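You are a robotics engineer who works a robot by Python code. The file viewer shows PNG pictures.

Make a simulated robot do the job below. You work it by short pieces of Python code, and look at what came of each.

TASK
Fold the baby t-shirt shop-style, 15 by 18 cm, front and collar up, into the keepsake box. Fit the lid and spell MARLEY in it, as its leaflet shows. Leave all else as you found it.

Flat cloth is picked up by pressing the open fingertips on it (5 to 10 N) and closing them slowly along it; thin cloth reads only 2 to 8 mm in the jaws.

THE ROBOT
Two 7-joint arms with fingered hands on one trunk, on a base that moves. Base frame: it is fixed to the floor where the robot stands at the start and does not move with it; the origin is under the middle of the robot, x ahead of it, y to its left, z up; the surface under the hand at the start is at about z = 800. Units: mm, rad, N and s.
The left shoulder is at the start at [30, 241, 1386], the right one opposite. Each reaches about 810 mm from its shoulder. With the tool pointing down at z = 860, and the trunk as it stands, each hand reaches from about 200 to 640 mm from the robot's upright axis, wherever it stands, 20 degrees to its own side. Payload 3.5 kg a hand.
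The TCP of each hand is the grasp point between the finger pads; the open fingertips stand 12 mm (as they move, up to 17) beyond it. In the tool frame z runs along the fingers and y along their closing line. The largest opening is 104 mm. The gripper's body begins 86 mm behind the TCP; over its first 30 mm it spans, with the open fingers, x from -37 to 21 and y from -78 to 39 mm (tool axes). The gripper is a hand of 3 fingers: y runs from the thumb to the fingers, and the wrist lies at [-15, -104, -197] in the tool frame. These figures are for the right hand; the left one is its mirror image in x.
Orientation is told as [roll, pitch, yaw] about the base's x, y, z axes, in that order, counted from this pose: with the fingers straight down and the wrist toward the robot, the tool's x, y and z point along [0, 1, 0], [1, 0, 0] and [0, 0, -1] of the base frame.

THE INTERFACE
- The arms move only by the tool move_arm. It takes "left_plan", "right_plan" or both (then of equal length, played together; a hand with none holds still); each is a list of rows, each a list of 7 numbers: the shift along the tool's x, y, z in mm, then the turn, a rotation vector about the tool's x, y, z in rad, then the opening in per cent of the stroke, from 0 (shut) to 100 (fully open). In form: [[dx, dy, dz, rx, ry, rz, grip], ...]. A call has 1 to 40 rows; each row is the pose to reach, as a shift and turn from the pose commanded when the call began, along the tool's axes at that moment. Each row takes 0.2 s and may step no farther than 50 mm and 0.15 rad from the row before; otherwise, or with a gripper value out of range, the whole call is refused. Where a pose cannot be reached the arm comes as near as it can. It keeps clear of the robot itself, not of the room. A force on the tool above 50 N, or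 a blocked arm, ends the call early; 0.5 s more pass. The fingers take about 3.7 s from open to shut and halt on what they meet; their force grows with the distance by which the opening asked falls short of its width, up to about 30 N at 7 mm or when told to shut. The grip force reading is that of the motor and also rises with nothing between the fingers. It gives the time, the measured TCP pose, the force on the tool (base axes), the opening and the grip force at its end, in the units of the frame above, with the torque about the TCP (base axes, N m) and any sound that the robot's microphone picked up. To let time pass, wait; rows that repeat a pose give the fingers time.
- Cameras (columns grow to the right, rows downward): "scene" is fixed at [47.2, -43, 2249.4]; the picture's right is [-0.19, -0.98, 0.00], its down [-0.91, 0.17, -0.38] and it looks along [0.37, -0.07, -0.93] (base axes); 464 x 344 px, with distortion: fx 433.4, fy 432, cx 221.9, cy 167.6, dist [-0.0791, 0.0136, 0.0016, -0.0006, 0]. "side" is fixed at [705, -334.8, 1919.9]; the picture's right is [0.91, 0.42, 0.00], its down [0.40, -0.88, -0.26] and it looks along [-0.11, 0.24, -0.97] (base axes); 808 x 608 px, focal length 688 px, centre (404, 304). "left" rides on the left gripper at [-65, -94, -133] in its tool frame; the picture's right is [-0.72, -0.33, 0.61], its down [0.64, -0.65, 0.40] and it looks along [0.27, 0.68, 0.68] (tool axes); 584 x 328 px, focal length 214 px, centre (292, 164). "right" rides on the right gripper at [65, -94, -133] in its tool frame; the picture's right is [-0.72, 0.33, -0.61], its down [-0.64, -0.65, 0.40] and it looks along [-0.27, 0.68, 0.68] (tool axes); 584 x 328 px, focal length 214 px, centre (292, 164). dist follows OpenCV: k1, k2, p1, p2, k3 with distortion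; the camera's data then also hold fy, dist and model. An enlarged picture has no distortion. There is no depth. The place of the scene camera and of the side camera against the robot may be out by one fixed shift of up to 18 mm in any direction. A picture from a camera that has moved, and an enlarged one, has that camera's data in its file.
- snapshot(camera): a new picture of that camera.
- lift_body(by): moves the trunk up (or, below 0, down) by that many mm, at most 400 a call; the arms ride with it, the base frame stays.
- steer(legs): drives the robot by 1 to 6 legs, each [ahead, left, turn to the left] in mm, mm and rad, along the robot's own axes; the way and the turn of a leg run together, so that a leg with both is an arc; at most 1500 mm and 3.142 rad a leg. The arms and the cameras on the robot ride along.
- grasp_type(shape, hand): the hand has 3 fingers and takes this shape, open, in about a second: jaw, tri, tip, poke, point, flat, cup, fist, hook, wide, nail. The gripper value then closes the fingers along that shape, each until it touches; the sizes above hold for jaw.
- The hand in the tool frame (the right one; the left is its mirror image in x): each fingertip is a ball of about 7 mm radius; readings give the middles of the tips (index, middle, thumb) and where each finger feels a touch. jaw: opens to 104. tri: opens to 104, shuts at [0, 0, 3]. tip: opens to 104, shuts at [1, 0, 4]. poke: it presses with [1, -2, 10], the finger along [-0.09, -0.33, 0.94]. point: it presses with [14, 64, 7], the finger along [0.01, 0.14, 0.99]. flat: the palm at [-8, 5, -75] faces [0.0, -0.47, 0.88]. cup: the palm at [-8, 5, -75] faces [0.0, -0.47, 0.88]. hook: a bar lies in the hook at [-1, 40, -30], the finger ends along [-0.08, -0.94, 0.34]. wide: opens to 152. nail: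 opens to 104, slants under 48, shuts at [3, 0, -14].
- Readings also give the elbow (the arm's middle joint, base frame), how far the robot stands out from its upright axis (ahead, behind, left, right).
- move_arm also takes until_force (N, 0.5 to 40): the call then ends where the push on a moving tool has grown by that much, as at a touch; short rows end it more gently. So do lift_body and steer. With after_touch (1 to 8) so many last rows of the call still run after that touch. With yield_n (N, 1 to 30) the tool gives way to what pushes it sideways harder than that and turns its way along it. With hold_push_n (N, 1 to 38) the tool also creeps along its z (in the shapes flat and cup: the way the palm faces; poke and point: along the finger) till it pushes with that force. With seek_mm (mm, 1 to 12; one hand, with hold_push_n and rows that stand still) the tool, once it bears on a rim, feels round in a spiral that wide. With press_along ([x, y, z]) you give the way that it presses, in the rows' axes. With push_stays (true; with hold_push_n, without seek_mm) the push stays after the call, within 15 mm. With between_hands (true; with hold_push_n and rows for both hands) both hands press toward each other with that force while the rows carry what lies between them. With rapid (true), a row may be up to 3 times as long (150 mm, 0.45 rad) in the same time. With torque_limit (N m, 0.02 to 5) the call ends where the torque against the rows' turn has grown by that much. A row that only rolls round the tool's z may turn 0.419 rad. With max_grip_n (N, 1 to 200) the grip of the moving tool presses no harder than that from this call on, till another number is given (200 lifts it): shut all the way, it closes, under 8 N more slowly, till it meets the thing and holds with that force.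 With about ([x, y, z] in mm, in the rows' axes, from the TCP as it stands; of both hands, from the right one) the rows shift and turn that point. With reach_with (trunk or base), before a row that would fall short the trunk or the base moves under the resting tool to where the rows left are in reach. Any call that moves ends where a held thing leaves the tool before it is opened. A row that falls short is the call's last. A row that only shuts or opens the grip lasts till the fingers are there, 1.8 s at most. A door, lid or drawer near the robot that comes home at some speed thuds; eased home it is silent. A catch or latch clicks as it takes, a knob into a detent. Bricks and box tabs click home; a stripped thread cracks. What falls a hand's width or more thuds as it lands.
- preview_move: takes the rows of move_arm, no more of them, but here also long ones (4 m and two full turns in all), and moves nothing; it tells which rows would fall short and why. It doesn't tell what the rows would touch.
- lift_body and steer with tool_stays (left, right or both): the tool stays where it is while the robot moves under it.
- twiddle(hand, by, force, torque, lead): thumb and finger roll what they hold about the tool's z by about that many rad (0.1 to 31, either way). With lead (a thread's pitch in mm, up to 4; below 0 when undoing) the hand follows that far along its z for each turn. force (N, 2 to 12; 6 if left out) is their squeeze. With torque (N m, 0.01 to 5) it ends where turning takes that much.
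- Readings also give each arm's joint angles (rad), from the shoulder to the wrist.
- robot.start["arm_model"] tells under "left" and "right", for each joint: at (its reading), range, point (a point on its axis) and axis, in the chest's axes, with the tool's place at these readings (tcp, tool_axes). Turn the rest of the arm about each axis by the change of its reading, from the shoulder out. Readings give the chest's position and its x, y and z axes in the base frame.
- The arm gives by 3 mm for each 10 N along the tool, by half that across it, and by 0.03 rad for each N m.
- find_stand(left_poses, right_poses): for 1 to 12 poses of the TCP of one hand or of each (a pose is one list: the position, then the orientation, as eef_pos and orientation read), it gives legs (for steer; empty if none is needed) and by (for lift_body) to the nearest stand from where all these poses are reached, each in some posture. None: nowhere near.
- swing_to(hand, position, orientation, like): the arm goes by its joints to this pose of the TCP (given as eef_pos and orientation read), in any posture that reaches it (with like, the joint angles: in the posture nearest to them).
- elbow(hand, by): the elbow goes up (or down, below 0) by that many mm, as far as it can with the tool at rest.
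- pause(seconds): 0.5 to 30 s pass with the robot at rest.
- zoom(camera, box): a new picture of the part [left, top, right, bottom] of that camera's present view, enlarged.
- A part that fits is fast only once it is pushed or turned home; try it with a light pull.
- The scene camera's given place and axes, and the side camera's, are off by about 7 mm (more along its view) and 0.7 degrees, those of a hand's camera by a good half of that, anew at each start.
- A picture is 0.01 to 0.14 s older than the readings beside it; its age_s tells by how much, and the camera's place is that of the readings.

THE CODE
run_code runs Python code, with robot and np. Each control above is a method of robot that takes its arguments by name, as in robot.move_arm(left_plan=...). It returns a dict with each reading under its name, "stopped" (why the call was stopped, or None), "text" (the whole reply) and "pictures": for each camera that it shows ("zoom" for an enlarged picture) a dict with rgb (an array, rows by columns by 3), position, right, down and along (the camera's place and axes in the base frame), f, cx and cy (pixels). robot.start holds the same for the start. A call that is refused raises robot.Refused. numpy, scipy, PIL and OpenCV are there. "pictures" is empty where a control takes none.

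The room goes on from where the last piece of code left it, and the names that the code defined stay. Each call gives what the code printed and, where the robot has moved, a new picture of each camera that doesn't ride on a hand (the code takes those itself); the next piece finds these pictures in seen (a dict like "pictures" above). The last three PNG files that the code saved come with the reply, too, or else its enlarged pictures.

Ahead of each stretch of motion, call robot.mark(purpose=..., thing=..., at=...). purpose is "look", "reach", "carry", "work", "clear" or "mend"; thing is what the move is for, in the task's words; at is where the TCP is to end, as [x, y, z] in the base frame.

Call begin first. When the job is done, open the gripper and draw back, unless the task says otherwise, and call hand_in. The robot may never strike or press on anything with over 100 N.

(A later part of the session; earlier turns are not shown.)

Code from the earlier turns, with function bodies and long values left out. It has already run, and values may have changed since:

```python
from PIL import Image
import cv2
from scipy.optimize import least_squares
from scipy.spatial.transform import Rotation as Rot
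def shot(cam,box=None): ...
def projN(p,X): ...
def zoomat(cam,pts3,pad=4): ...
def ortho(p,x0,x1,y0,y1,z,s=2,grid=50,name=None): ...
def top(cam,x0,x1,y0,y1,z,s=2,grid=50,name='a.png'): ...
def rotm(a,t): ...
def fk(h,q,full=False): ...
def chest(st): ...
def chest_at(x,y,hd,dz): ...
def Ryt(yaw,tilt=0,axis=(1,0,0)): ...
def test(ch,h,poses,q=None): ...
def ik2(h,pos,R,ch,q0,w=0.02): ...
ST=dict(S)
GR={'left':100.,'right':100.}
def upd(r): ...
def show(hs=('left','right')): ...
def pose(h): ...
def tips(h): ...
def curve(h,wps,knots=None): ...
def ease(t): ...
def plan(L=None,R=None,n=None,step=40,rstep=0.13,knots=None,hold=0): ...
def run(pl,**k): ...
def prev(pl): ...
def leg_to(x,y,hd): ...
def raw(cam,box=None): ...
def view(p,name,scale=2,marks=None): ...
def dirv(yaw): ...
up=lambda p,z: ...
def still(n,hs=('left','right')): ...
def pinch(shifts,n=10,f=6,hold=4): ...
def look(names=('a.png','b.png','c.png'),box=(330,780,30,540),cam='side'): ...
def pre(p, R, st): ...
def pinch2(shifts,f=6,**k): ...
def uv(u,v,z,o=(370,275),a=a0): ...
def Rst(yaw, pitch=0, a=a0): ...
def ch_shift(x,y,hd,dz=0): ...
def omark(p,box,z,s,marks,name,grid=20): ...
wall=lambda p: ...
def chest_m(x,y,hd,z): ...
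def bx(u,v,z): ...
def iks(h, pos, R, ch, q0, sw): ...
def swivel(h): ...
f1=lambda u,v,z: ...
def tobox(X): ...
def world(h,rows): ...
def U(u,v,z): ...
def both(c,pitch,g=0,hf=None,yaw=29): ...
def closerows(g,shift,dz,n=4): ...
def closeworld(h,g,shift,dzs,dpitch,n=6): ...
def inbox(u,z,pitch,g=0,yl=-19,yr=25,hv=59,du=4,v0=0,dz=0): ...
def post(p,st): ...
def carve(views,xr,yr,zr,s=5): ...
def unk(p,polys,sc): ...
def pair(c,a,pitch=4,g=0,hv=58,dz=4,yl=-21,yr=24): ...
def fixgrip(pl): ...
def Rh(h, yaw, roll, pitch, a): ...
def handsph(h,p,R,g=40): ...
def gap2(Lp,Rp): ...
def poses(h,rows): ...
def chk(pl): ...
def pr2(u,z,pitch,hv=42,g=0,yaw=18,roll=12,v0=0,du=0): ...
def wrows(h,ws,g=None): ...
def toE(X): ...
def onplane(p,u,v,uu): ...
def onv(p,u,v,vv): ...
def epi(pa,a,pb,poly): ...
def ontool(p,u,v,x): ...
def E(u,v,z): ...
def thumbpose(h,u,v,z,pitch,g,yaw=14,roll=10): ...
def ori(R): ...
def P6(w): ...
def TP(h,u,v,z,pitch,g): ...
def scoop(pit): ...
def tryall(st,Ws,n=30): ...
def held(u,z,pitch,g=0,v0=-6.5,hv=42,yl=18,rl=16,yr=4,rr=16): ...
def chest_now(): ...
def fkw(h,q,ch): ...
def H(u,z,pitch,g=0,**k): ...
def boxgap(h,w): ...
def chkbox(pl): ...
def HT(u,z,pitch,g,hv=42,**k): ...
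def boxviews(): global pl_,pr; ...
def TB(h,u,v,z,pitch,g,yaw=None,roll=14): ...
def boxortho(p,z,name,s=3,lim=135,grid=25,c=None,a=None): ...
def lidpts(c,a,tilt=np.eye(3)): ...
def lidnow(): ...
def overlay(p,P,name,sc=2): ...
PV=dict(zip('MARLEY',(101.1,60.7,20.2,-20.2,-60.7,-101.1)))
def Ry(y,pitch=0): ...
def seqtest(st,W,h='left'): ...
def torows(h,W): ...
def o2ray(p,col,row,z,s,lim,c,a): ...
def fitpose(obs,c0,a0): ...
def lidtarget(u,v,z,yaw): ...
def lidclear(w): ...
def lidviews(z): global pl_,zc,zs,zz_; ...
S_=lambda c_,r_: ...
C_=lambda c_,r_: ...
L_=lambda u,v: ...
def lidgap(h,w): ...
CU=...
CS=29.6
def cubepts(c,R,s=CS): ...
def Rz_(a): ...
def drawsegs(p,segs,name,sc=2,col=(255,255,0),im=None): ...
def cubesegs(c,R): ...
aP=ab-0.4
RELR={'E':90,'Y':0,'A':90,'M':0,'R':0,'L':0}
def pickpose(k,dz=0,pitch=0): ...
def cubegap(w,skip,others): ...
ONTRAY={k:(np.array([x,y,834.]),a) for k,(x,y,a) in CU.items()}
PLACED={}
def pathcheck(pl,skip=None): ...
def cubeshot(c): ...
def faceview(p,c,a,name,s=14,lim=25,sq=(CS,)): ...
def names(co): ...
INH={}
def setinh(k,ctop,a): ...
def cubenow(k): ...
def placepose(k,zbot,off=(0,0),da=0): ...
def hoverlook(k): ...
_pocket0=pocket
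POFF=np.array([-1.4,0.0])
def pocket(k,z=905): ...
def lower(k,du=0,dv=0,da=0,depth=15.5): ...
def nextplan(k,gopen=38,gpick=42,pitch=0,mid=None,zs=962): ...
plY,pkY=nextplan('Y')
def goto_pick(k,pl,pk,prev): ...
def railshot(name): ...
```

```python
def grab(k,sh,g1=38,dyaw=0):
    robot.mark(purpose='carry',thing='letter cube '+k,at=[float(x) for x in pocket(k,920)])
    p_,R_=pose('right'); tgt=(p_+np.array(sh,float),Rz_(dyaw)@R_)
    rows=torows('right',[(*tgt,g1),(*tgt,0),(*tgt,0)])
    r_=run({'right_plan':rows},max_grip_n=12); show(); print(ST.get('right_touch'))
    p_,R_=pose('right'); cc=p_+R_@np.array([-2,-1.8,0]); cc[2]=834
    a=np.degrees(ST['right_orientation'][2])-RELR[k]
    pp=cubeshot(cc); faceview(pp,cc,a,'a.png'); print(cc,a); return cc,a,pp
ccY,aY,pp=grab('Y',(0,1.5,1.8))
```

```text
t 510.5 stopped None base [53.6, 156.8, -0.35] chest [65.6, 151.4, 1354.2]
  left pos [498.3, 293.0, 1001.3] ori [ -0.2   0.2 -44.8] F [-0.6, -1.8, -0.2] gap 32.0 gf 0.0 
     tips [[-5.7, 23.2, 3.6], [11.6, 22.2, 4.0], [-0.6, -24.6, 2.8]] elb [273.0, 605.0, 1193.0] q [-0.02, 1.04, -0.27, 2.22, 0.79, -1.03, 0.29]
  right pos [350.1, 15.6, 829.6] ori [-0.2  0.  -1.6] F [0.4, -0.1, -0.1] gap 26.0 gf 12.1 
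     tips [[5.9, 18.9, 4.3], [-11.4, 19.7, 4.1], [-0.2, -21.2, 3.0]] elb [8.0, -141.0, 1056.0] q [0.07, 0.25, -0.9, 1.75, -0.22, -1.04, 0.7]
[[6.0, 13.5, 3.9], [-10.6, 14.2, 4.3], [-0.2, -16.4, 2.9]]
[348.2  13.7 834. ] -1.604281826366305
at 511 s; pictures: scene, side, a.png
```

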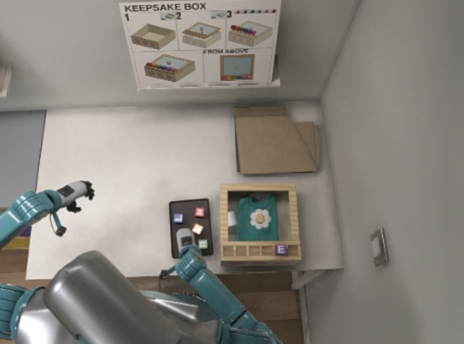

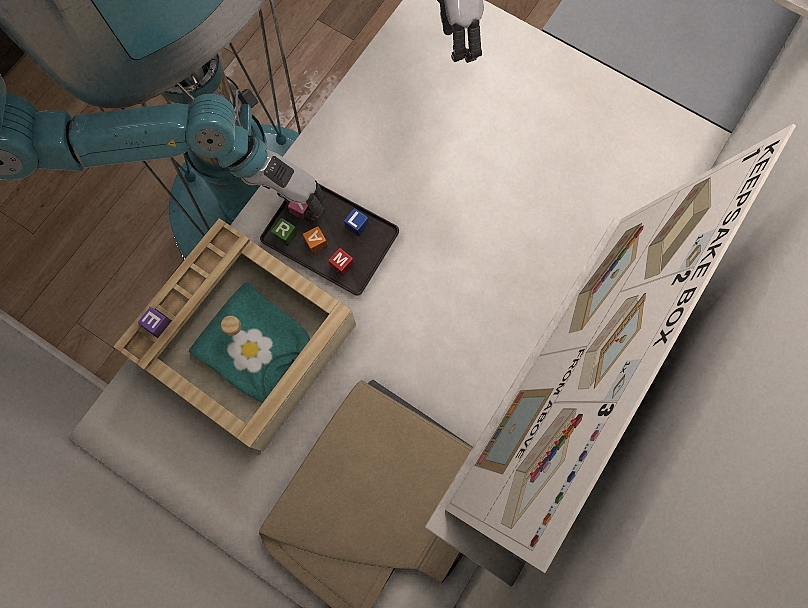

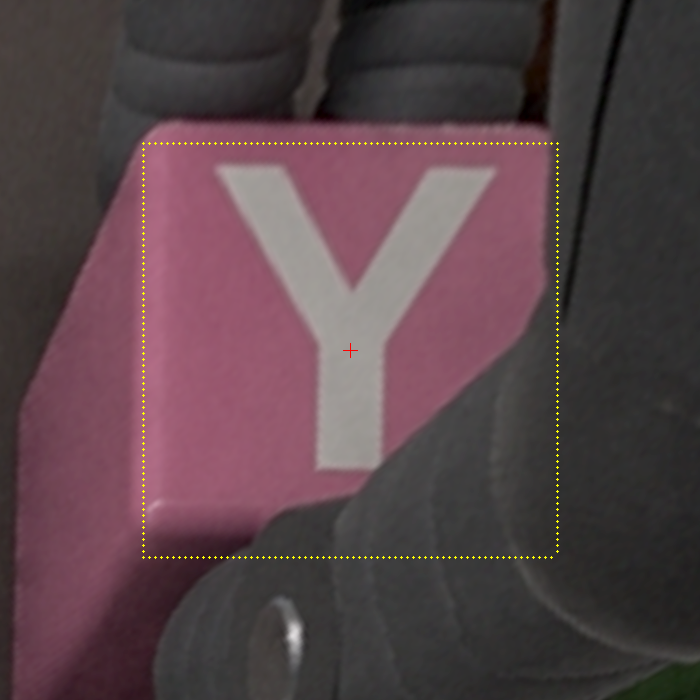

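```python
from scipy.ndimage import map_coordinates, gaussian_filter
LET={}
def letter_from_ortho(raw,s=14,lim=25):
    im=raw.astype(float); ch_=(im.max(2)-im.min(2))/np.maximum(im.max(2),1); g_=gaussian_filter(im.min(2),1.5)
    m=int(lim*s); w=int(13*s); sub=g_[m-w:m+w,m-w:m+w]
    return g_
def lettercontour(raw,seed,thr,s=14,lim=25):
    g_=gaussian_filter(raw.astype(float).min(2),1.5); n_,lab=cv2.connectedComponents((g_>thr).astype(np.uint8))
    msk=(lab==lab[seed[1],seed[0]]).astype(np.uint8); cs_,_=cv2.findContours(msk,cv2.RETR_CCOMP,cv2.CHAIN_APPROX_NONE)
    return np.vstack([c_[:,0] for c_ in cs_ if len(c_)>30]).astype(float)+.5
LET['Y']=np.array([(187,212),(254,212),(326.5,339),(400,212),(467,212),(359,388),(358.5,514),(293.5,514),(294,388)],float)
LET['Y']=np.c_[-(LET['Y'][:,1]-363)/14,-(LET['Y'][:,0]-326.5)/14]
def modelpts(cc,Rc_,cam,k,rr=1.5):
    # silhouette and letter samples: (point, tangent, tag)
    out=[]; h=CS/2-rr; ctr=cc-Rc_[:,2]*CS/2
    for ax in range(3):
        o_=[i for i in range(3) if i!=ax]
        for s1 in(-1,1):
            for s2 in(-1,1):
                n1=Rc_[:,o_[0]]*s1; n2=Rc_[:,o_[1]]*s2; m_=ctr+h*(n1+n2); v_=m_-cam; t_=Rc_[:,ax]
                n_=np.cross(t_,v_); n_/=np.linalg.norm(n_); n_*=np.sign(n_@(n1+n2))
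                if n_@n1>0 and n_@n2>0:
                    for t in np.linspace(-h+1,h-1,12): out.append((m_+rr*n_+t*t_,t_,n_,(ax,s1,s2)))
    return out
def sub_edge(im,q,n,w=7):
    ts=np.arange(-w,w+.01,.5); P_=q[None]+ts[:,None]*n[None]
    v_=np.stack([map_coordinates(im[...,i],[P_[:,1]-.5,P_[:,0]-.5],order=1) for i in range(3)],1)
    g_=np.linalg.norm(v_[4:]-v_[:-4],axis=1); i=g_.argmax(); lo,hi=max(0,i-3),i+4; ww=np.maximum(g_[lo:hi]-g_[i]*.5,0)
    return (ts[2:-2][lo:hi]@ww)/ww.sum(), g_[i]
def fitcube(p_,k,cc,Rc_,name='a.png',prior=None):
    im=gaussian_filter(p_['rgb'].astype(float),(1,1,0)); cam=np.array(p_['position'],float)
    sat=(im.max(2)-im.min(2))/np.maximum(im.max(2),8)
    x=np.zeros(6); P_=LET[k] if isinstance(LET.get(k),list) else ([LET[k]] if k in LET else [])
    def T_(x): Rn=Rot.from_rotvec(x[3:]).as_matrix()@Rc_; return cc+x[:3],Rn
    def samples(x):
        c_,R_=T_(x); S_=[(a,b_,tag) for a,b_,n_,tag in modelpts(c_,R_,cam,k)]
        for poly in P_:
            for i in range(len(poly)):
                a,b_=poly[i],poly[(i+1)%len(poly)]; L_=np.linalg.norm(b_-a)
                if L_<2.5: continue
                for t in np.linspace(.8/L_,1-.8/L_,max(2,int(L_/2))): S_.append((c_+R_@np.r_[a+t*(b_-a),0],R_@np.r_[(b_-a)/L_,0],'L'))
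        return S_
    for it,w_ in enumerate((14,9,6,5)):
        S_=samples(x); A_=np.array([s_[0] for s_ in S_]); q=projN(p_,A_); tq=projN(p_,A_+np.array([s_[1] for s_ in S_]))-q
        nq=np.c_[-tq[:,1],tq[:,0]]; nq/=np.linalg.norm(nq,axis=1)[:,None]
        E_=np.array([sub_edge(im,q[i],nq[i],w_) for i in range(len(q))]); obs=q+E_[:,:1]*nq
        sa=np.array([[map_coordinates(sat,[[o[1]+s*5*n[1]],[o[0]+s*5*n[0]]],order=1)[0] for s in(-1,1)] for o,n in zip(obs,nq)])
        c_,R_=T_(x); pH_,RH_=pose('right')
        tag=[s_[2] for s_ in S_]; At=(A_-pH_)@RH_
        ok=(E_[:,1]>6)&(sa.max(1)>.25)
        # leave out what the thumb hides
        for i in range(len(q)):
            if THM is not None and THM(p_,q[i]): ok[i]=False
        def f(x):
            S2=samples(x)
            if len(S2)!=len(S_): return np.ones(ok.sum()+6)*10
            return np.r_[((projN(p_,np.array([s_[0] for s_ in S2]))-obs)*nq).sum(1)[ok],x[:3]*.05,x[3:]*2]
        rs=least_squares(f,x,loss='cauchy',f_scale=1.0,diff_step=None,x_scale=[1,1,1,.03,.03,.03]); x=rs.x
    c_,R_=T_(x); o=np.clip((p_['rgb']/255.)**.75*255,0,255).astype(np.uint8).copy(); o=cv2.resize(o,None,fx=2,fy=2,interpolation=cv2.INTER_CUBIC)
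    q=projN(p_,np.array([s_[0] for s_ in samples(x)]))
    for i in range(len(q)):
        cv2.circle(o,tuple(int(v) for v in np.round(q[i]*2-.5)),1,(255,255,0) if ok[i] else (255,0,0),-1)
    Image.fromarray(o).save(name)
    print('cube top',c_.round(1),'yaw,pitch,roll',Rot.from_matrix(R_).as_euler('ZYX',degrees=True).round(1),'n',ok.sum(),'med res',np.median(np.abs(rs.fun[:-6])).round(2))
    return c_,R_
# thumb outline as rays in the tool frame, from the picture of the closed hand
def THM(p_,q):
    pH_,RH_=pose('right'); poly=projN(p_,pH_+THP@RH_.T).astype(np.float32)
    return cv2.pointPolygonTest(poly,(float(q[0]),float(q[1])),True)>-7
pH,RH=pose('right')
_px=[(150,720),(158,620),(200,565),(275,515),(355,488),(440,400),(520,330),(540,280),(545,60),(900,60),(900,720)]
THP=np.array([ccY+(350-y_)/14*dirv(aY)+(350-x_)/14*dirv(aY+90)-pH for x_,y_ in _px])@RH
cY,RY=fitcube(pp,'Y',ccY+2.3*dirv(aY),Rz_(aY-1))
print('in tool',(RH.T@(cY-pH)).round(1))
```

```text
cube top [349.9  13.9 834.8] yaw,pitch,roll [-3.1  0.9 -1. ] n 72 med res 0.12
in tool [-1.8 -0.1 -5.2]
at 511 s; pictures: a.png
```

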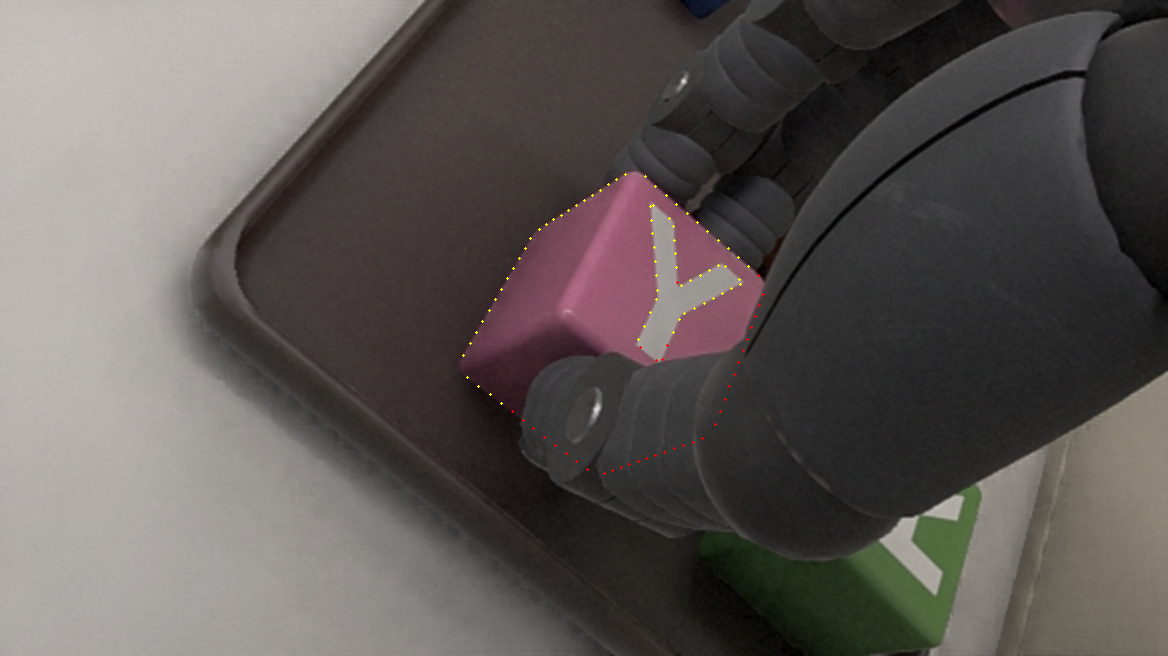

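```python
def useinh(k,c_,R_):
    a=np.degrees(np.arctan2(R_[1,0],R_[0,0])); t_=c_-R_[:,2]*CS*.75; t_[2]=c_[2]; setinh(k,t_,a)
def carryplan(k,zs=964,up=45,back=None):
    p_,R_=pose('right'); y0=np.degrees(ST['right_orientation'][2]); pt,Rt_=placepose(k,911); y1=np.degrees(ori(Rt_))[2]
    side=(pt-p_)*[1,1,0]; L_=np.linalg.norm(side); side/=L_
    W_=[(p_+[0,0,up],R_,0),(p_*[1,1,0]+side*15+[0,0,zs-22],Ry(y0+(y1-y0)*.2),0),((p_+pt)/2*[1,1,0]+[0,0,zs+2],Ry(y0+(y1-y0)*.62),0),(pt*[1,1,0]-side*7+[0,0,zs-4],Rt_,0),(pt,Rt_,0)]
    pl=plan(R=W_,step=38); ok=pathcheck(pl,k)
    # gap of the carried cube to other things
    g_=[]
    for w_ in poses('right',pl['right_plan']):
        cc=w_[0]+w_[1]@INH[k][0]; B=tobox(cc); dz=cc[2]-CS
        o={**ONTRAY,**PLACED}; o.pop(k,None)
        gc=min(np.hypot(max(0,np.linalg.norm((cc-v[0])[:2])-36),max(0,dz-v[0][2])) for v in o.values())
        g_.append((int(np.hypot(max(0,abs(B[1])-125-20),max(0,dz-905))),int(gc)))
    print('carried gaps (box,cubes)',g_)
    qn=np.array(ST['right_joint angles']); ch=chest_now()
    for sw_ in(15,30,45,60,75):
        q_,e_,w__,Ps_=iks('right',pt,Rt_,ch,qn,sw_); print('place sw',round(w__),Ps_[3].round(),'wall',round(wall(Ps_[3])),round(wall(Ps_[5])),round(e_,1),q_.round(2))
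    return pl,pt
useinh('Y',cY,RY)
plc,ptc=carryplan('Y')
qn=np.array(ST['right_joint angles']); ch=chest_now()
for sw_ in(30,45,60): print(sw_,iks('right',pH,RH,ch,qn,sw_)[3][3].round())
```

```text
in hand [-2.1 -0.5 -5.2] rel 1.5
n 20 cubes {'M': np.float64(63.8), 'A': np.float64(21.5), 'R': np.float64(23.6), 'L': np.float64(42.5), 'E': np.float64(11.6)} box 19
every row is in reach
carried gaps (box,cubes) [(90, 17), (90, 17), (90, 20), (89, 37), (84, 61), (77, 81), (66, 89), (46, 96), (31, 102), (34, 111), (36, 104), (36, 72), (36, 39), (35, 15), (34, 13), (33, 12), (31, 11), (30, 9), (17, 2), (6, 4)]
place sw 15 [ -42. -124. 1057.] wall 323 171 0.0 [-0.1  0.1  0.5  2.   0.6 -1.4 -0.5]
place sw 30 [ -80. -167. 1075.] wall 275 171 0.0 [-0.2  0.3  0.4  2.   0.6 -1.3 -0.3]
place sw 45 [-107. -213. 1103.] wall 225 171 0.0 [-0.3  0.5  0.2  2.   0.7 -1.1 -0.1]
place sw 60 [-121. -259. 1141.] wall 178 171 0.0 [-0.3  0.8  0.1  2.   0.7 -1.   0.1]
place sw 75 [-121. -301. 1184.] wall 136 171 0.0 [-0.4  1.  -0.   2.   0.7 -0.8  0.3]
30 [  36. -177. 1068.]
45 [  74. -209. 1088.]
60 [ 116. -228. 1114.]
at 511 s; pictures: scene, side
```

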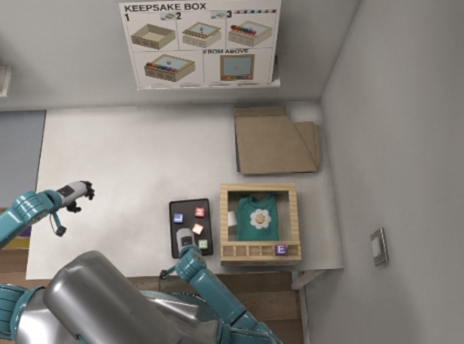

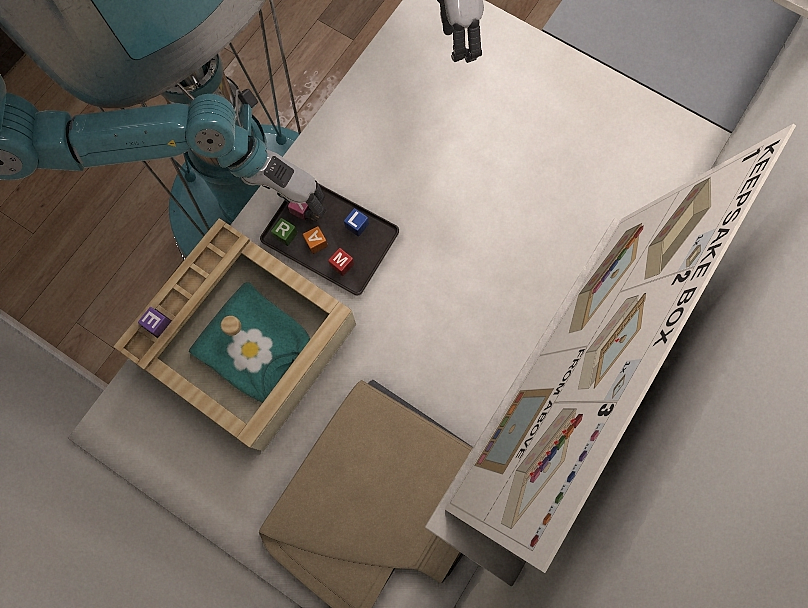

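```python
plc,ptc=carryplan('Y',zs=970)
def docarry(k,pl,pt):
    robot.mark(purpose='carry',thing='letter cube '+k,at=[float(x) for x in pt])
    run(pl); show(); print('wall',round(wall(ST['right_elbow']))); ONTRAY.pop(k,None)
    pa_,pb_=hoverlook(k); c_,R_=fitcube(pa_,k,*cubenow(k),name='b.png'); print('model',cubenow(k)[0].round(1)); return c_,R_,pa_,pb_
cY,RY,pa,pb=docarry('Y',plc,ptc)
```

```text
n 21 cubes {'M': np.float64(63.7), 'A': np.float64(21.2), 'R': np.float64(23.6), 'L': np.float64(42.4), 'E': np.float64(11.6)} box 19
every row is in reach
carried gaps (box,cubes) [(90, 17), (90, 17), (90, 20), (89, 34), (86, 58), (80, 81), (74, 92), (59, 99), (41, 105), (39, 111), (41, 122), (42, 90), (42, 59), (41, 29), (41, 20), (40, 19), (38, 18), (37, 16), (32, 11), (17, 3), (6, 4)]
place sw 15 [ -42. -124. 1057.] wall 323 171 0.0 [-0.1  0.1  0.5  2.   0.6 -1.4 -0.5]
place sw 30 [ -80. -167. 1075.] wall 275 171 0.0 [-0.2  0.3  0.4  2.   0.6 -1.3 -0.3]
place sw 45 [-107. -213. 1103.] wall 225 171 0.0 [-0.3  0.5  0.2  2.   0.7 -1.1 -0.1]
place sw 60 [-121. -259. 1141.] wall 178 171 0.0 [-0.3  0.8  0.1  2.   0.7 -1.   0.1]
place sw 75 [-121. -301. 1184.] wall 136 171 0.0 [-0.4  1.  -0.   2.   0.7 -0.8  0.3]
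t 515.2 stopped None base [53.6, 156.8, -0.35] chest [65.5, 151.5, 1355.1]
  left pos [498.3, 293.0, 1001.4] ori [ -0.2   0.2 -44.8] F [-0.5, -1.6, -0.1] gap 32.0 gf 0.0 
     tips [[-5.7, 23.2, 3.6], [11.6, 22.2, 4.0], [-0.6, -24.6, 2.8]] elb [272.0, 604.0, 1193.0] q [-0.02, 1.04, -0.27, 2.22, 0.78, -1.03, 0.29]
  right pos [258.7, -309.9, 935.2] ori [-0.1  0.2 -8.8] F [0.4, -0.1, 0.4] gap 25.5 gf 12.2 
     tips [[5.9, 18.9, 4.3], [-11.4, 19.7, 4.1], [-0.2, -21.2, 3.0]] elb [-113.0, -325.0, 1215.0] q [-0.34, 1.11, -0.14, 2.04, 0.65, -0.73, 0.45]
wall 114
cube top [ 257.8 -311.3  940.6] yaw,pitch,roll [-9.7  1.1 -0.8] n 71 med res 0.11
model [ 257.9 -311.9  940.4]
at 515 s; pictures: scene, side, a.png, c.png, b.png
```

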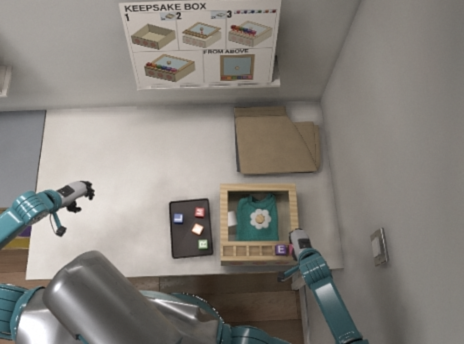

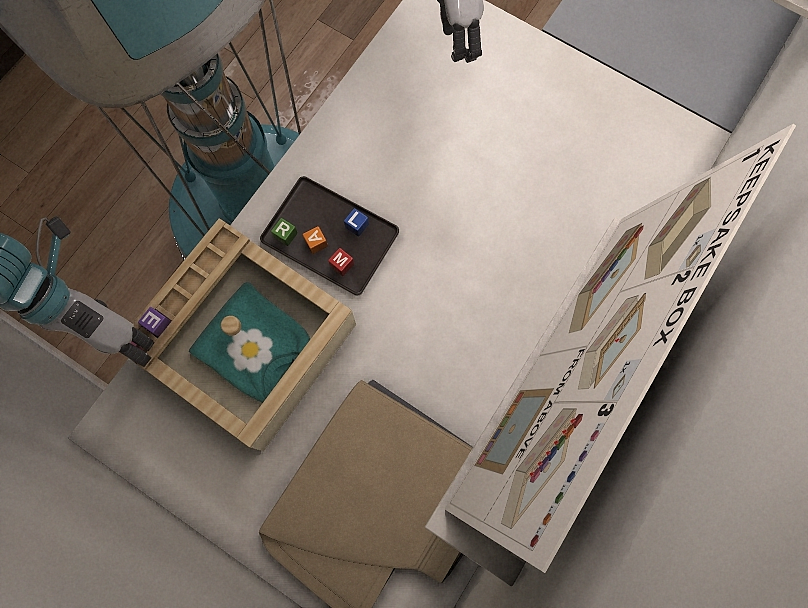

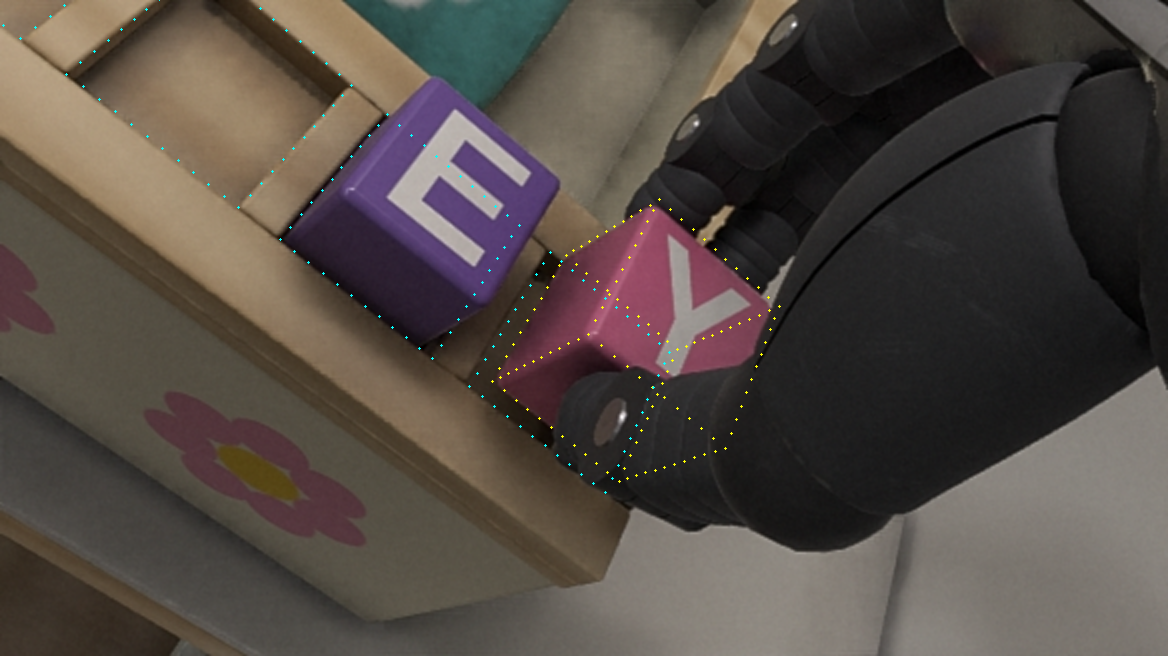

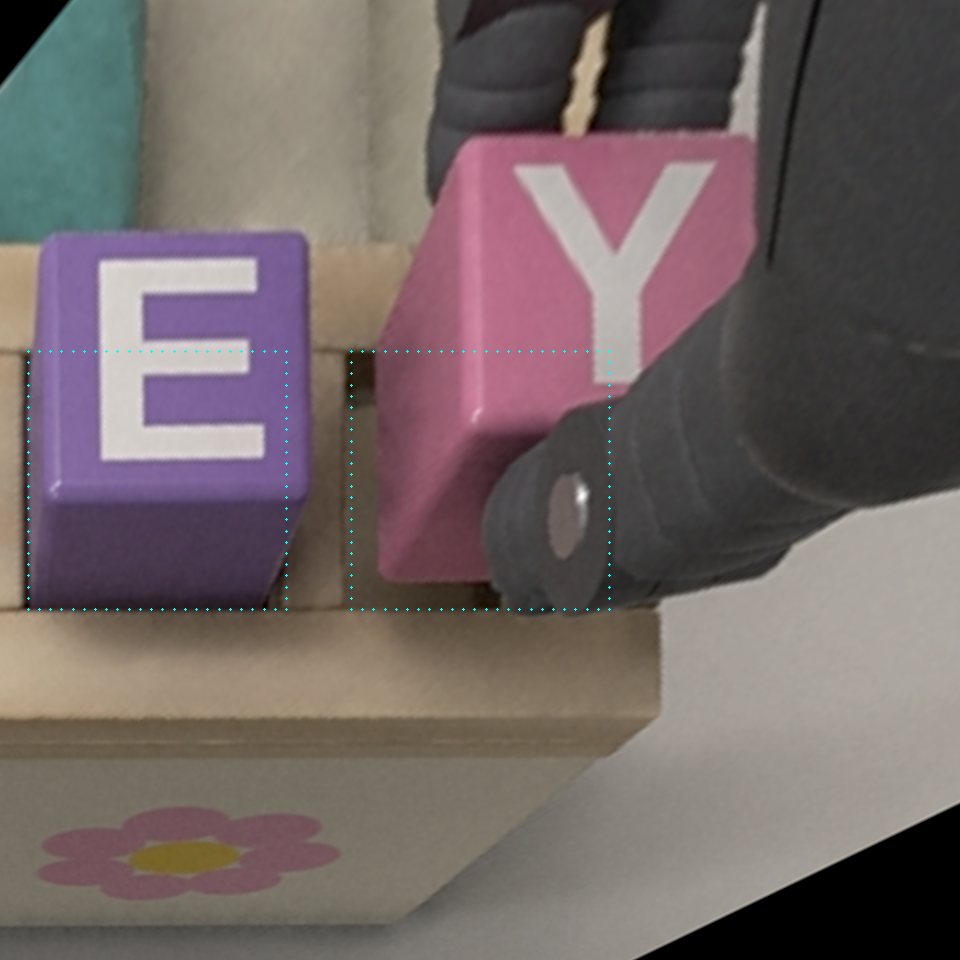

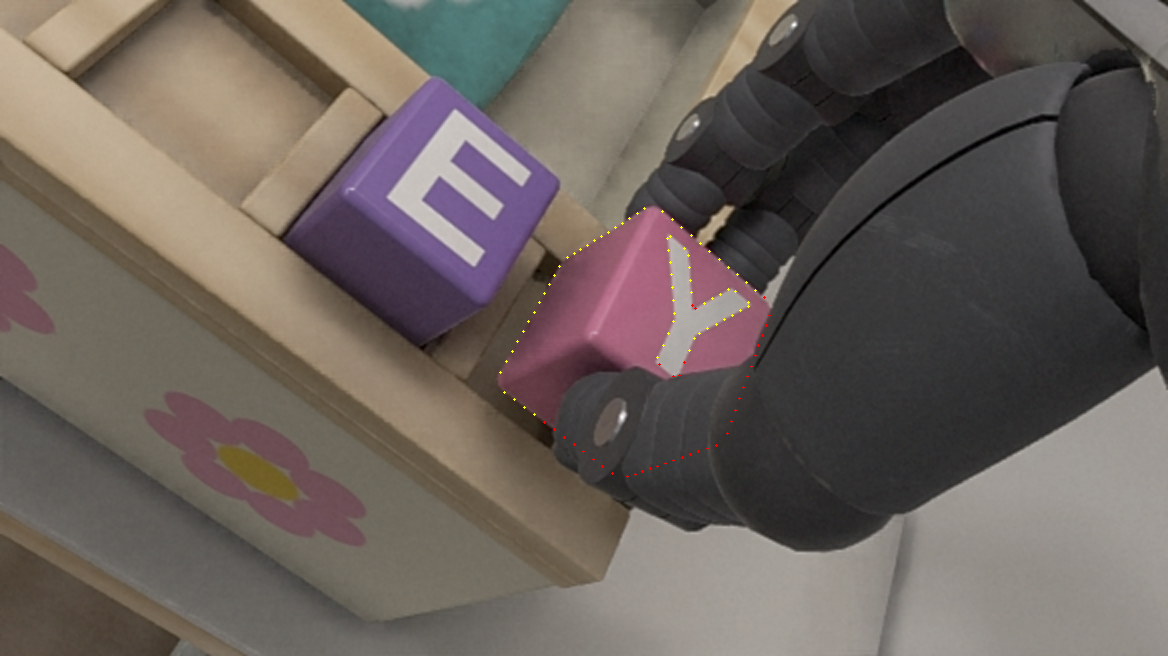

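```python
useinh('Y',cY,RY)
r=lower('Y',dv=0.5)
pa,pb=hoverlook('Y'); cY,RY=fitcube(pa,'Y',*cubenow('Y'),name='b.png')
```

```text
in hand [-1.9 -1.2 -5.4] rel 0.8
corr [ 1.6 -0.1 -0. ]
t 517.4 stopped None base [53.6, 156.8, -0.35] chest [65.4, 151.6, 1355.1]
  left pos [498.2, 293.1, 1001.3] ori [ -0.2   0.2 -44.8] F [-0.8, -1.6, 0.0] gap 32.0 gf 0.0 
     tips [[-5.7, 23.2, 3.6], [11.6, 22.2, 4.0], [-0.6, -24.6, 2.8]] elb [272.0, 604.0, 1193.0] q [-0.02, 1.04, -0.27, 2.22, 0.78, -1.03, 0.29]
  right pos [260.2, -309.9, 921.2] ori [-0.1  0.1 -9.6] F [-1.1, -0.4, 3.0] gap 25.5 gf 11.8 
     tips [[6.3, 18.0, 4.2], [-11.4, 19.7, 4.1], [-0.2, -21.2, 3.0]] elb [-111.0, -318.0, 1203.0] q [-0.31, 1.06, -0.17, 2.0, 0.62, -0.72, 0.44]
[]
cube bottom z 897.0
cube top [ 261.4 -313.8  922.6] yaw,pitch,roll [-8.8 -3.7  0.8] n 70 med res 0.23
at 517 s; pictures: scene, side, a.png, c.png, b.png
```

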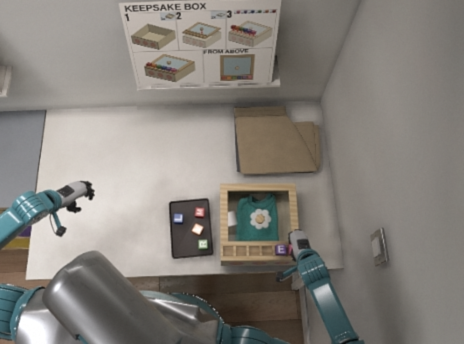

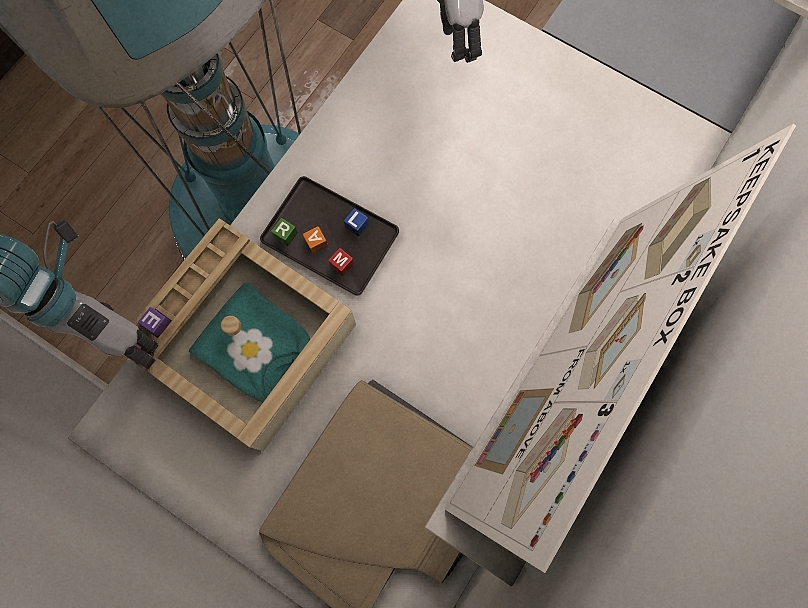

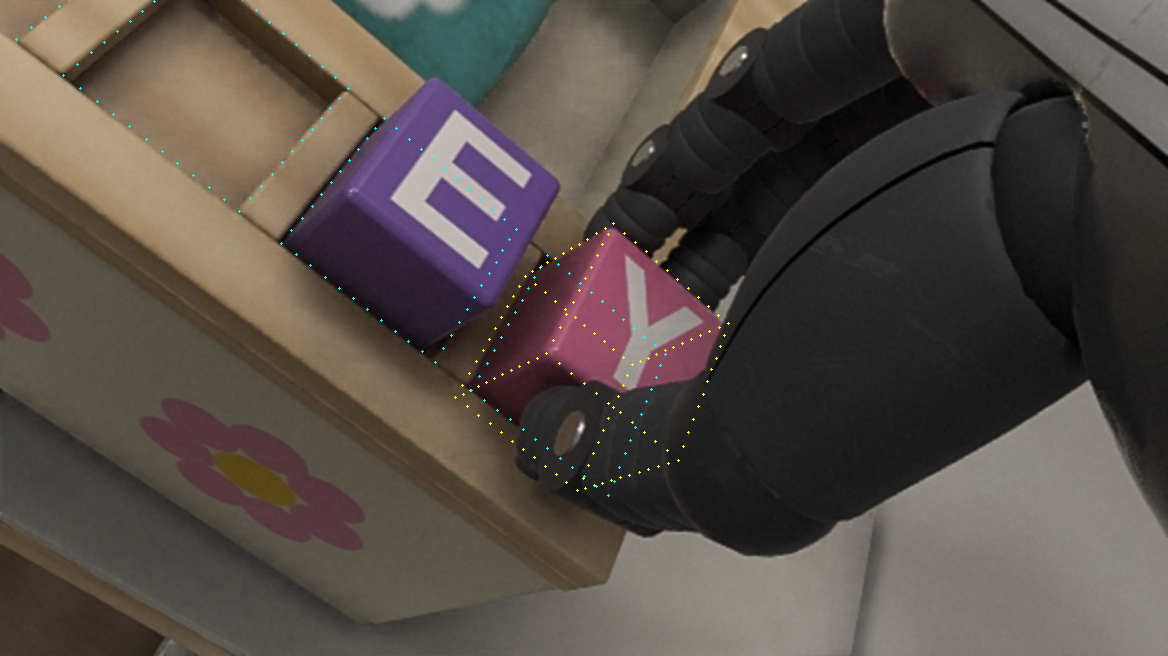

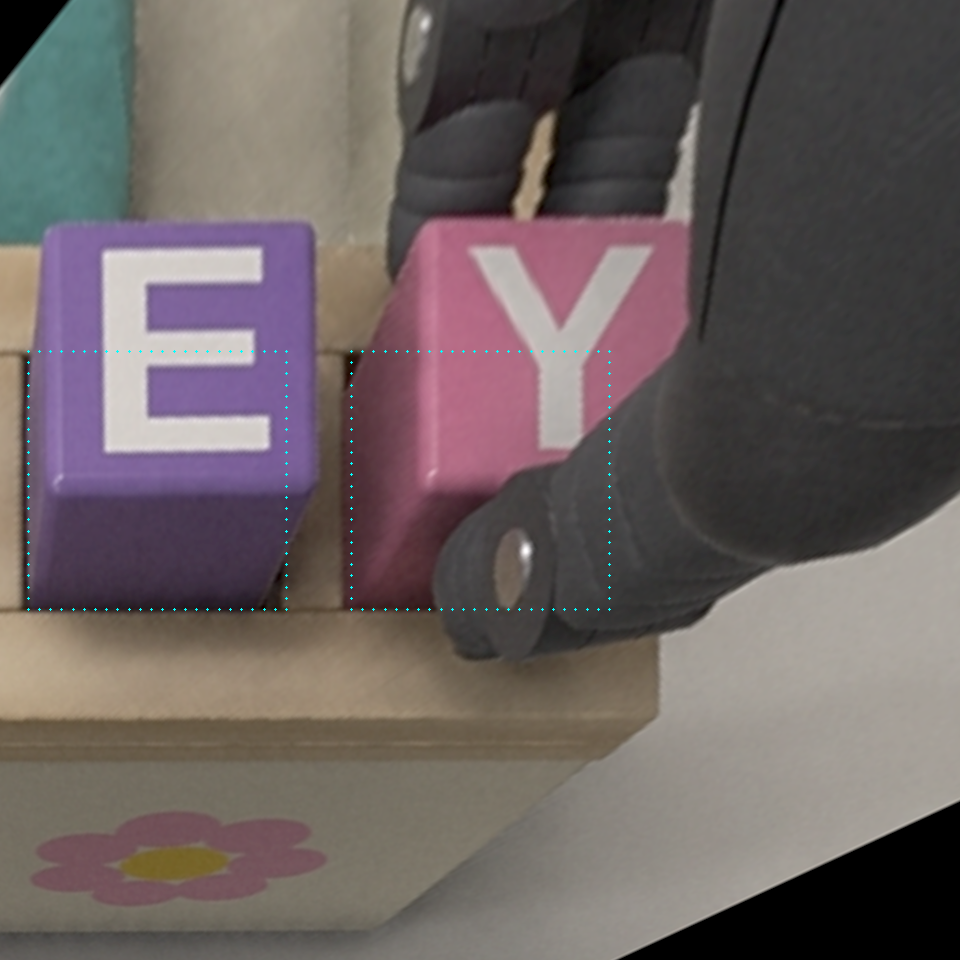

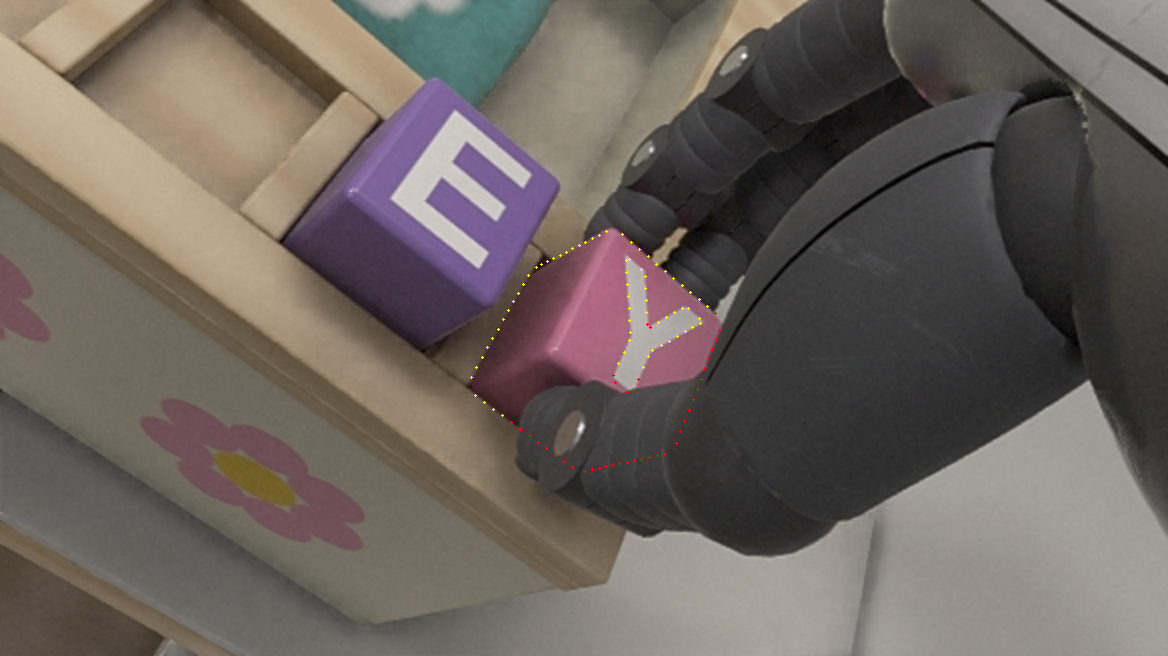

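```python
PLACED['Y']=(pocket('Y',926),aP)
_pickpose0=pickpose
def pickpose(k,dz=0,pitch=0): return _pickpose0(k,dz+1.5,pitch)
plA,pkA=nextplan('A',gpick=40)
pathcheck(plA,None)
for w_ in poses('right',plA['right_plan']): print(w_[0].round(0),np.degrees(ori(w_[1])).round(0),round(w_[2]),lidgap('right',w_),{k:int(v) for k,v in cubegap(w_,None,{**ONTRAY,**PLACED}).items()})
qn=np.array(ST['right_joint angles']); ch=chest_now()
for sw_ in(15,30,45,60,75):
    q_,e_,w__,Ps_=iks('right',*pickpose('A'),ch,qn,sw_); print('pick sw',round(w__),Ps_[3].round(),tobox(Ps_[3]).round(),Ps_[5].round(),round(e_,1),q_.round(2))
```

```text
n 18 cubes {'M': np.float64(2.9), 'A': np.float64(6.5), 'R': np.float64(13.7), 'L': np.float64(49.2), 'E': np.float64(14.5), 'Y': np.float64(4.5)} box 5
every row is in reach
[ 260. -310.  921.] [ -0.   0. -10.] 38 5 {'M': 295, 'A': 286, 'R': 265, 'L': 355, 'E': 14, 'Y': 4}
[ 260. -310.  934.] [ -0.   0. -10.] 38 18 {'M': 300, 'A': 290, 'R': 269, 'L': 359, 'E': 15, 'Y': 6}
[ 261. -309.  948.] [ -0.   0. -10.] 38 31 {'M': 304, 'A': 294, 'R': 274, 'L': 363, 'E': 21, 'Y': 15}
[ 269. -293.  961.] [ -0.   0. -11.] 38 45 {'M': 293, 'A': 283, 'R': 264, 'L': 350, 'E': 27, 'Y': 27}
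[ 280. -272.  962.] [  0.   0. -13.] 38 45 {'M': 273, 'A': 263, 'R': 246, 'L': 329, 'E': 27, 'Y': 36}
[ 293. -246.  962.] [  0.   0. -16.] 38 45 {'M': 248, 'A': 239, 'R': 224, 'L': 304, 'E': 32, 'Y': 55}
[ 308. -215.  962.] [  0.   0. -19.] 38 45 {'M': 220, 'A': 211, 'R': 197, 'L': 274, 'E': 55, 'Y': 83}
[ 325. -182.  961.] [  0.   0. -21.] 39 45 {'M': 191, 'A': 182, 'R': 168, 'L': 242, 'E': 84, 'Y': 117}
[ 342. -148.  961.] [  0.   0. -24.] 39 44 {'M': 163, 'A': 156, 'R': 143, 'L': 211, 'E': 118, 'Y': 153}
[ 358. -115.  960.] [  0.   0. -27.] 40 43 {'M': 141, 'A': 135, 'R': 126, 'L': 183, 'E': 151, 'Y': 187}
[373. -87. 959.] [  0.   0. -30.] 40 42 {'M': 126, 'A': 122, 'R': 117, 'L': 160, 'E': 179, 'Y': 216}
[384. -65. 957.] [  0.   0. -33.] 40 43 {'M': 116, 'A': 114, 'R': 113, 'L': 144, 'E': 202, 'Y': 239}
[394. -44. 934.] [  0.   0. -35.] 40 39 {'M': 91, 'A': 91, 'R': 91, 'L': 113, 'E': 222, 'Y': 258}
[401. -32. 903.] [  0.   0. -36.] 40 39 {'M': 61, 'A': 59, 'R': 63, 'L': 81, 'E': 230, 'Y': 267}
[402. -30. 879.] [  0.   0. -37.] 40 37 {'M': 37, 'A': 36, 'R': 41, 'L': 63, 'E': 226, 'Y': 264}
[402. -30. 859.] [  0.   0. -37.] 40 37 {'M': 19, 'A': 17, 'R': 24, 'L': 53, 'E': 223, 'Y': 261}
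[402. -30. 842.] [  0.   0. -37.] 40 37 {'M': 8, 'A': 7, 'R': 15, 'L': 49, 'E': 222, 'Y': 260}
[402. -30. 830.] [  0.   0. -37.] 40 37 {'M': 2, 'A': 6, 'R': 13, 'L': 49, 'E': 221, 'Y': 260}
pick sw 15 [  63. -109. 1059.] [-333.   65. 1059.] [ 309.   20. 1027.] 0.0 [ 0.2  0.1 -0.9  1.5 -0.4 -1.3  1.2]
pick sw 30 [  89. -146. 1072.] [-302.   33. 1072.] [ 309.   20. 1027.] 0.0 [ 0.3  0.2 -1.1  1.5 -0.3 -1.4  1.4]
pick sw 45 [ 119. -175. 1092.] [-267.   10. 1092.] [ 309.   20. 1027.] 0.0 [ 0.5  0.2 -1.3  1.5 -0.1 -1.4  1.6]
pick sw 60 [ 153. -194. 1118.] [-230.   -3. 1118.] [ 309.   20. 1027.] 0.0 [ 0.7  0.3 -1.6  1.5  0.  -1.4  1.8]
pick sw 75 [ 188. -201. 1148.] [-195.   -4. 1148.] [ 309.   20. 1027.] 0.0 [ 0.9  0.2 -1.8  1.5  0.2 -1.4  2. ]
at 517 s; pictures: scene, side
```

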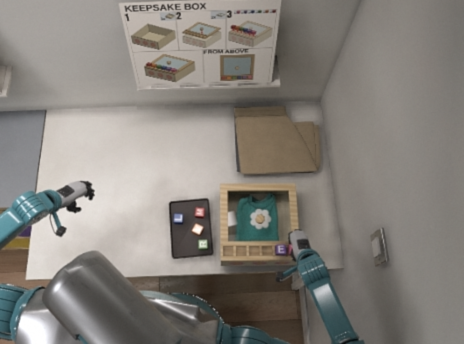

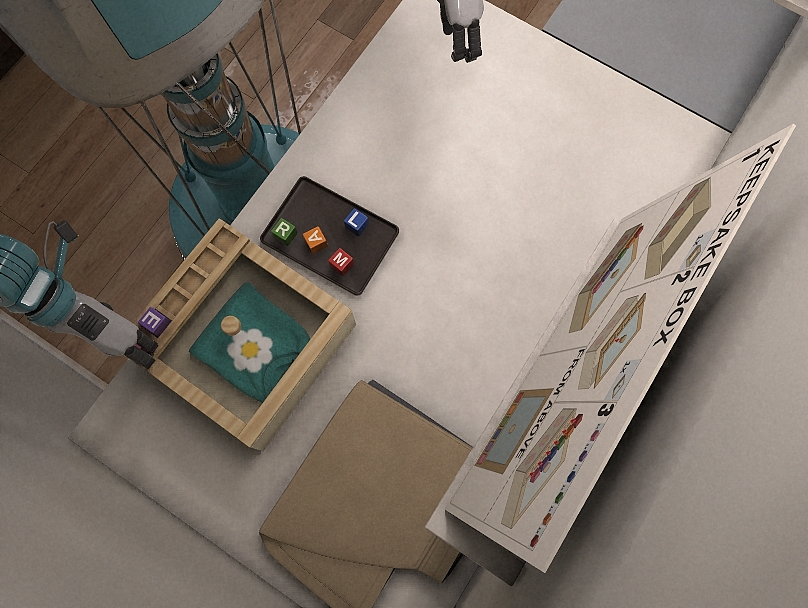

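```python
PSH={'A':np.array([0,-1,0.])}
def pickpose(k,dz=0,pitch=0):
    p_,R_=_pickpose0(k,dz+1.5,pitch); return p_+R_@PSH.get(k,np.zeros(3)),R_
plA,pkA=nextplan('A',gopen=38,gpick=38)
if pathcheck(plA,None): goto_pick('A',plA,pkA,'Y')
```

```text
n 18 cubes {'M': np.float64(4.0), 'A': np.float64(4.5), 'R': np.float64(13.7), 'L': np.float64(48.3), 'E': np.float64(14.5), 'Y': np.float64(4.5)} box 5
every row is in reach
t 522.2 stopped None base [53.6, 156.8, -0.35] chest [65.7, 151.4, 1354.5]
  left pos [498.4, 293.0, 1001.3] ori [ -0.2   0.2 -44.8] F [-0.5, -1.8, -0.1] gap 32.0 gf 0.1 
     tips [[-5.7, 23.2, 3.6], [11.6, 22.2, 4.0], [-0.6, -24.6, 2.8]] elb [272.0, 605.0, 1193.0] q [-0.02, 1.04, -0.27, 2.22, 0.78, -1.03, 0.29]
  right pos [400.9, -29.3, 828.2] ori [  0.1  -0.1 -36.6] F [0.1, -0.3, 0.5] gap 38.8 gf 0.1 
     tips [[6.0, 27.0, 3.8], [-10.7, 27.9, 3.7], [-0.6, -26.5, 2.9]] elb [57.0, -100.0, 1056.0] q [0.17, 0.06, -0.82, 1.52, -0.46, -1.29, 1.19]
wall 362
at 522 s; pictures: scene, side, a.png, b.png, c.png
```

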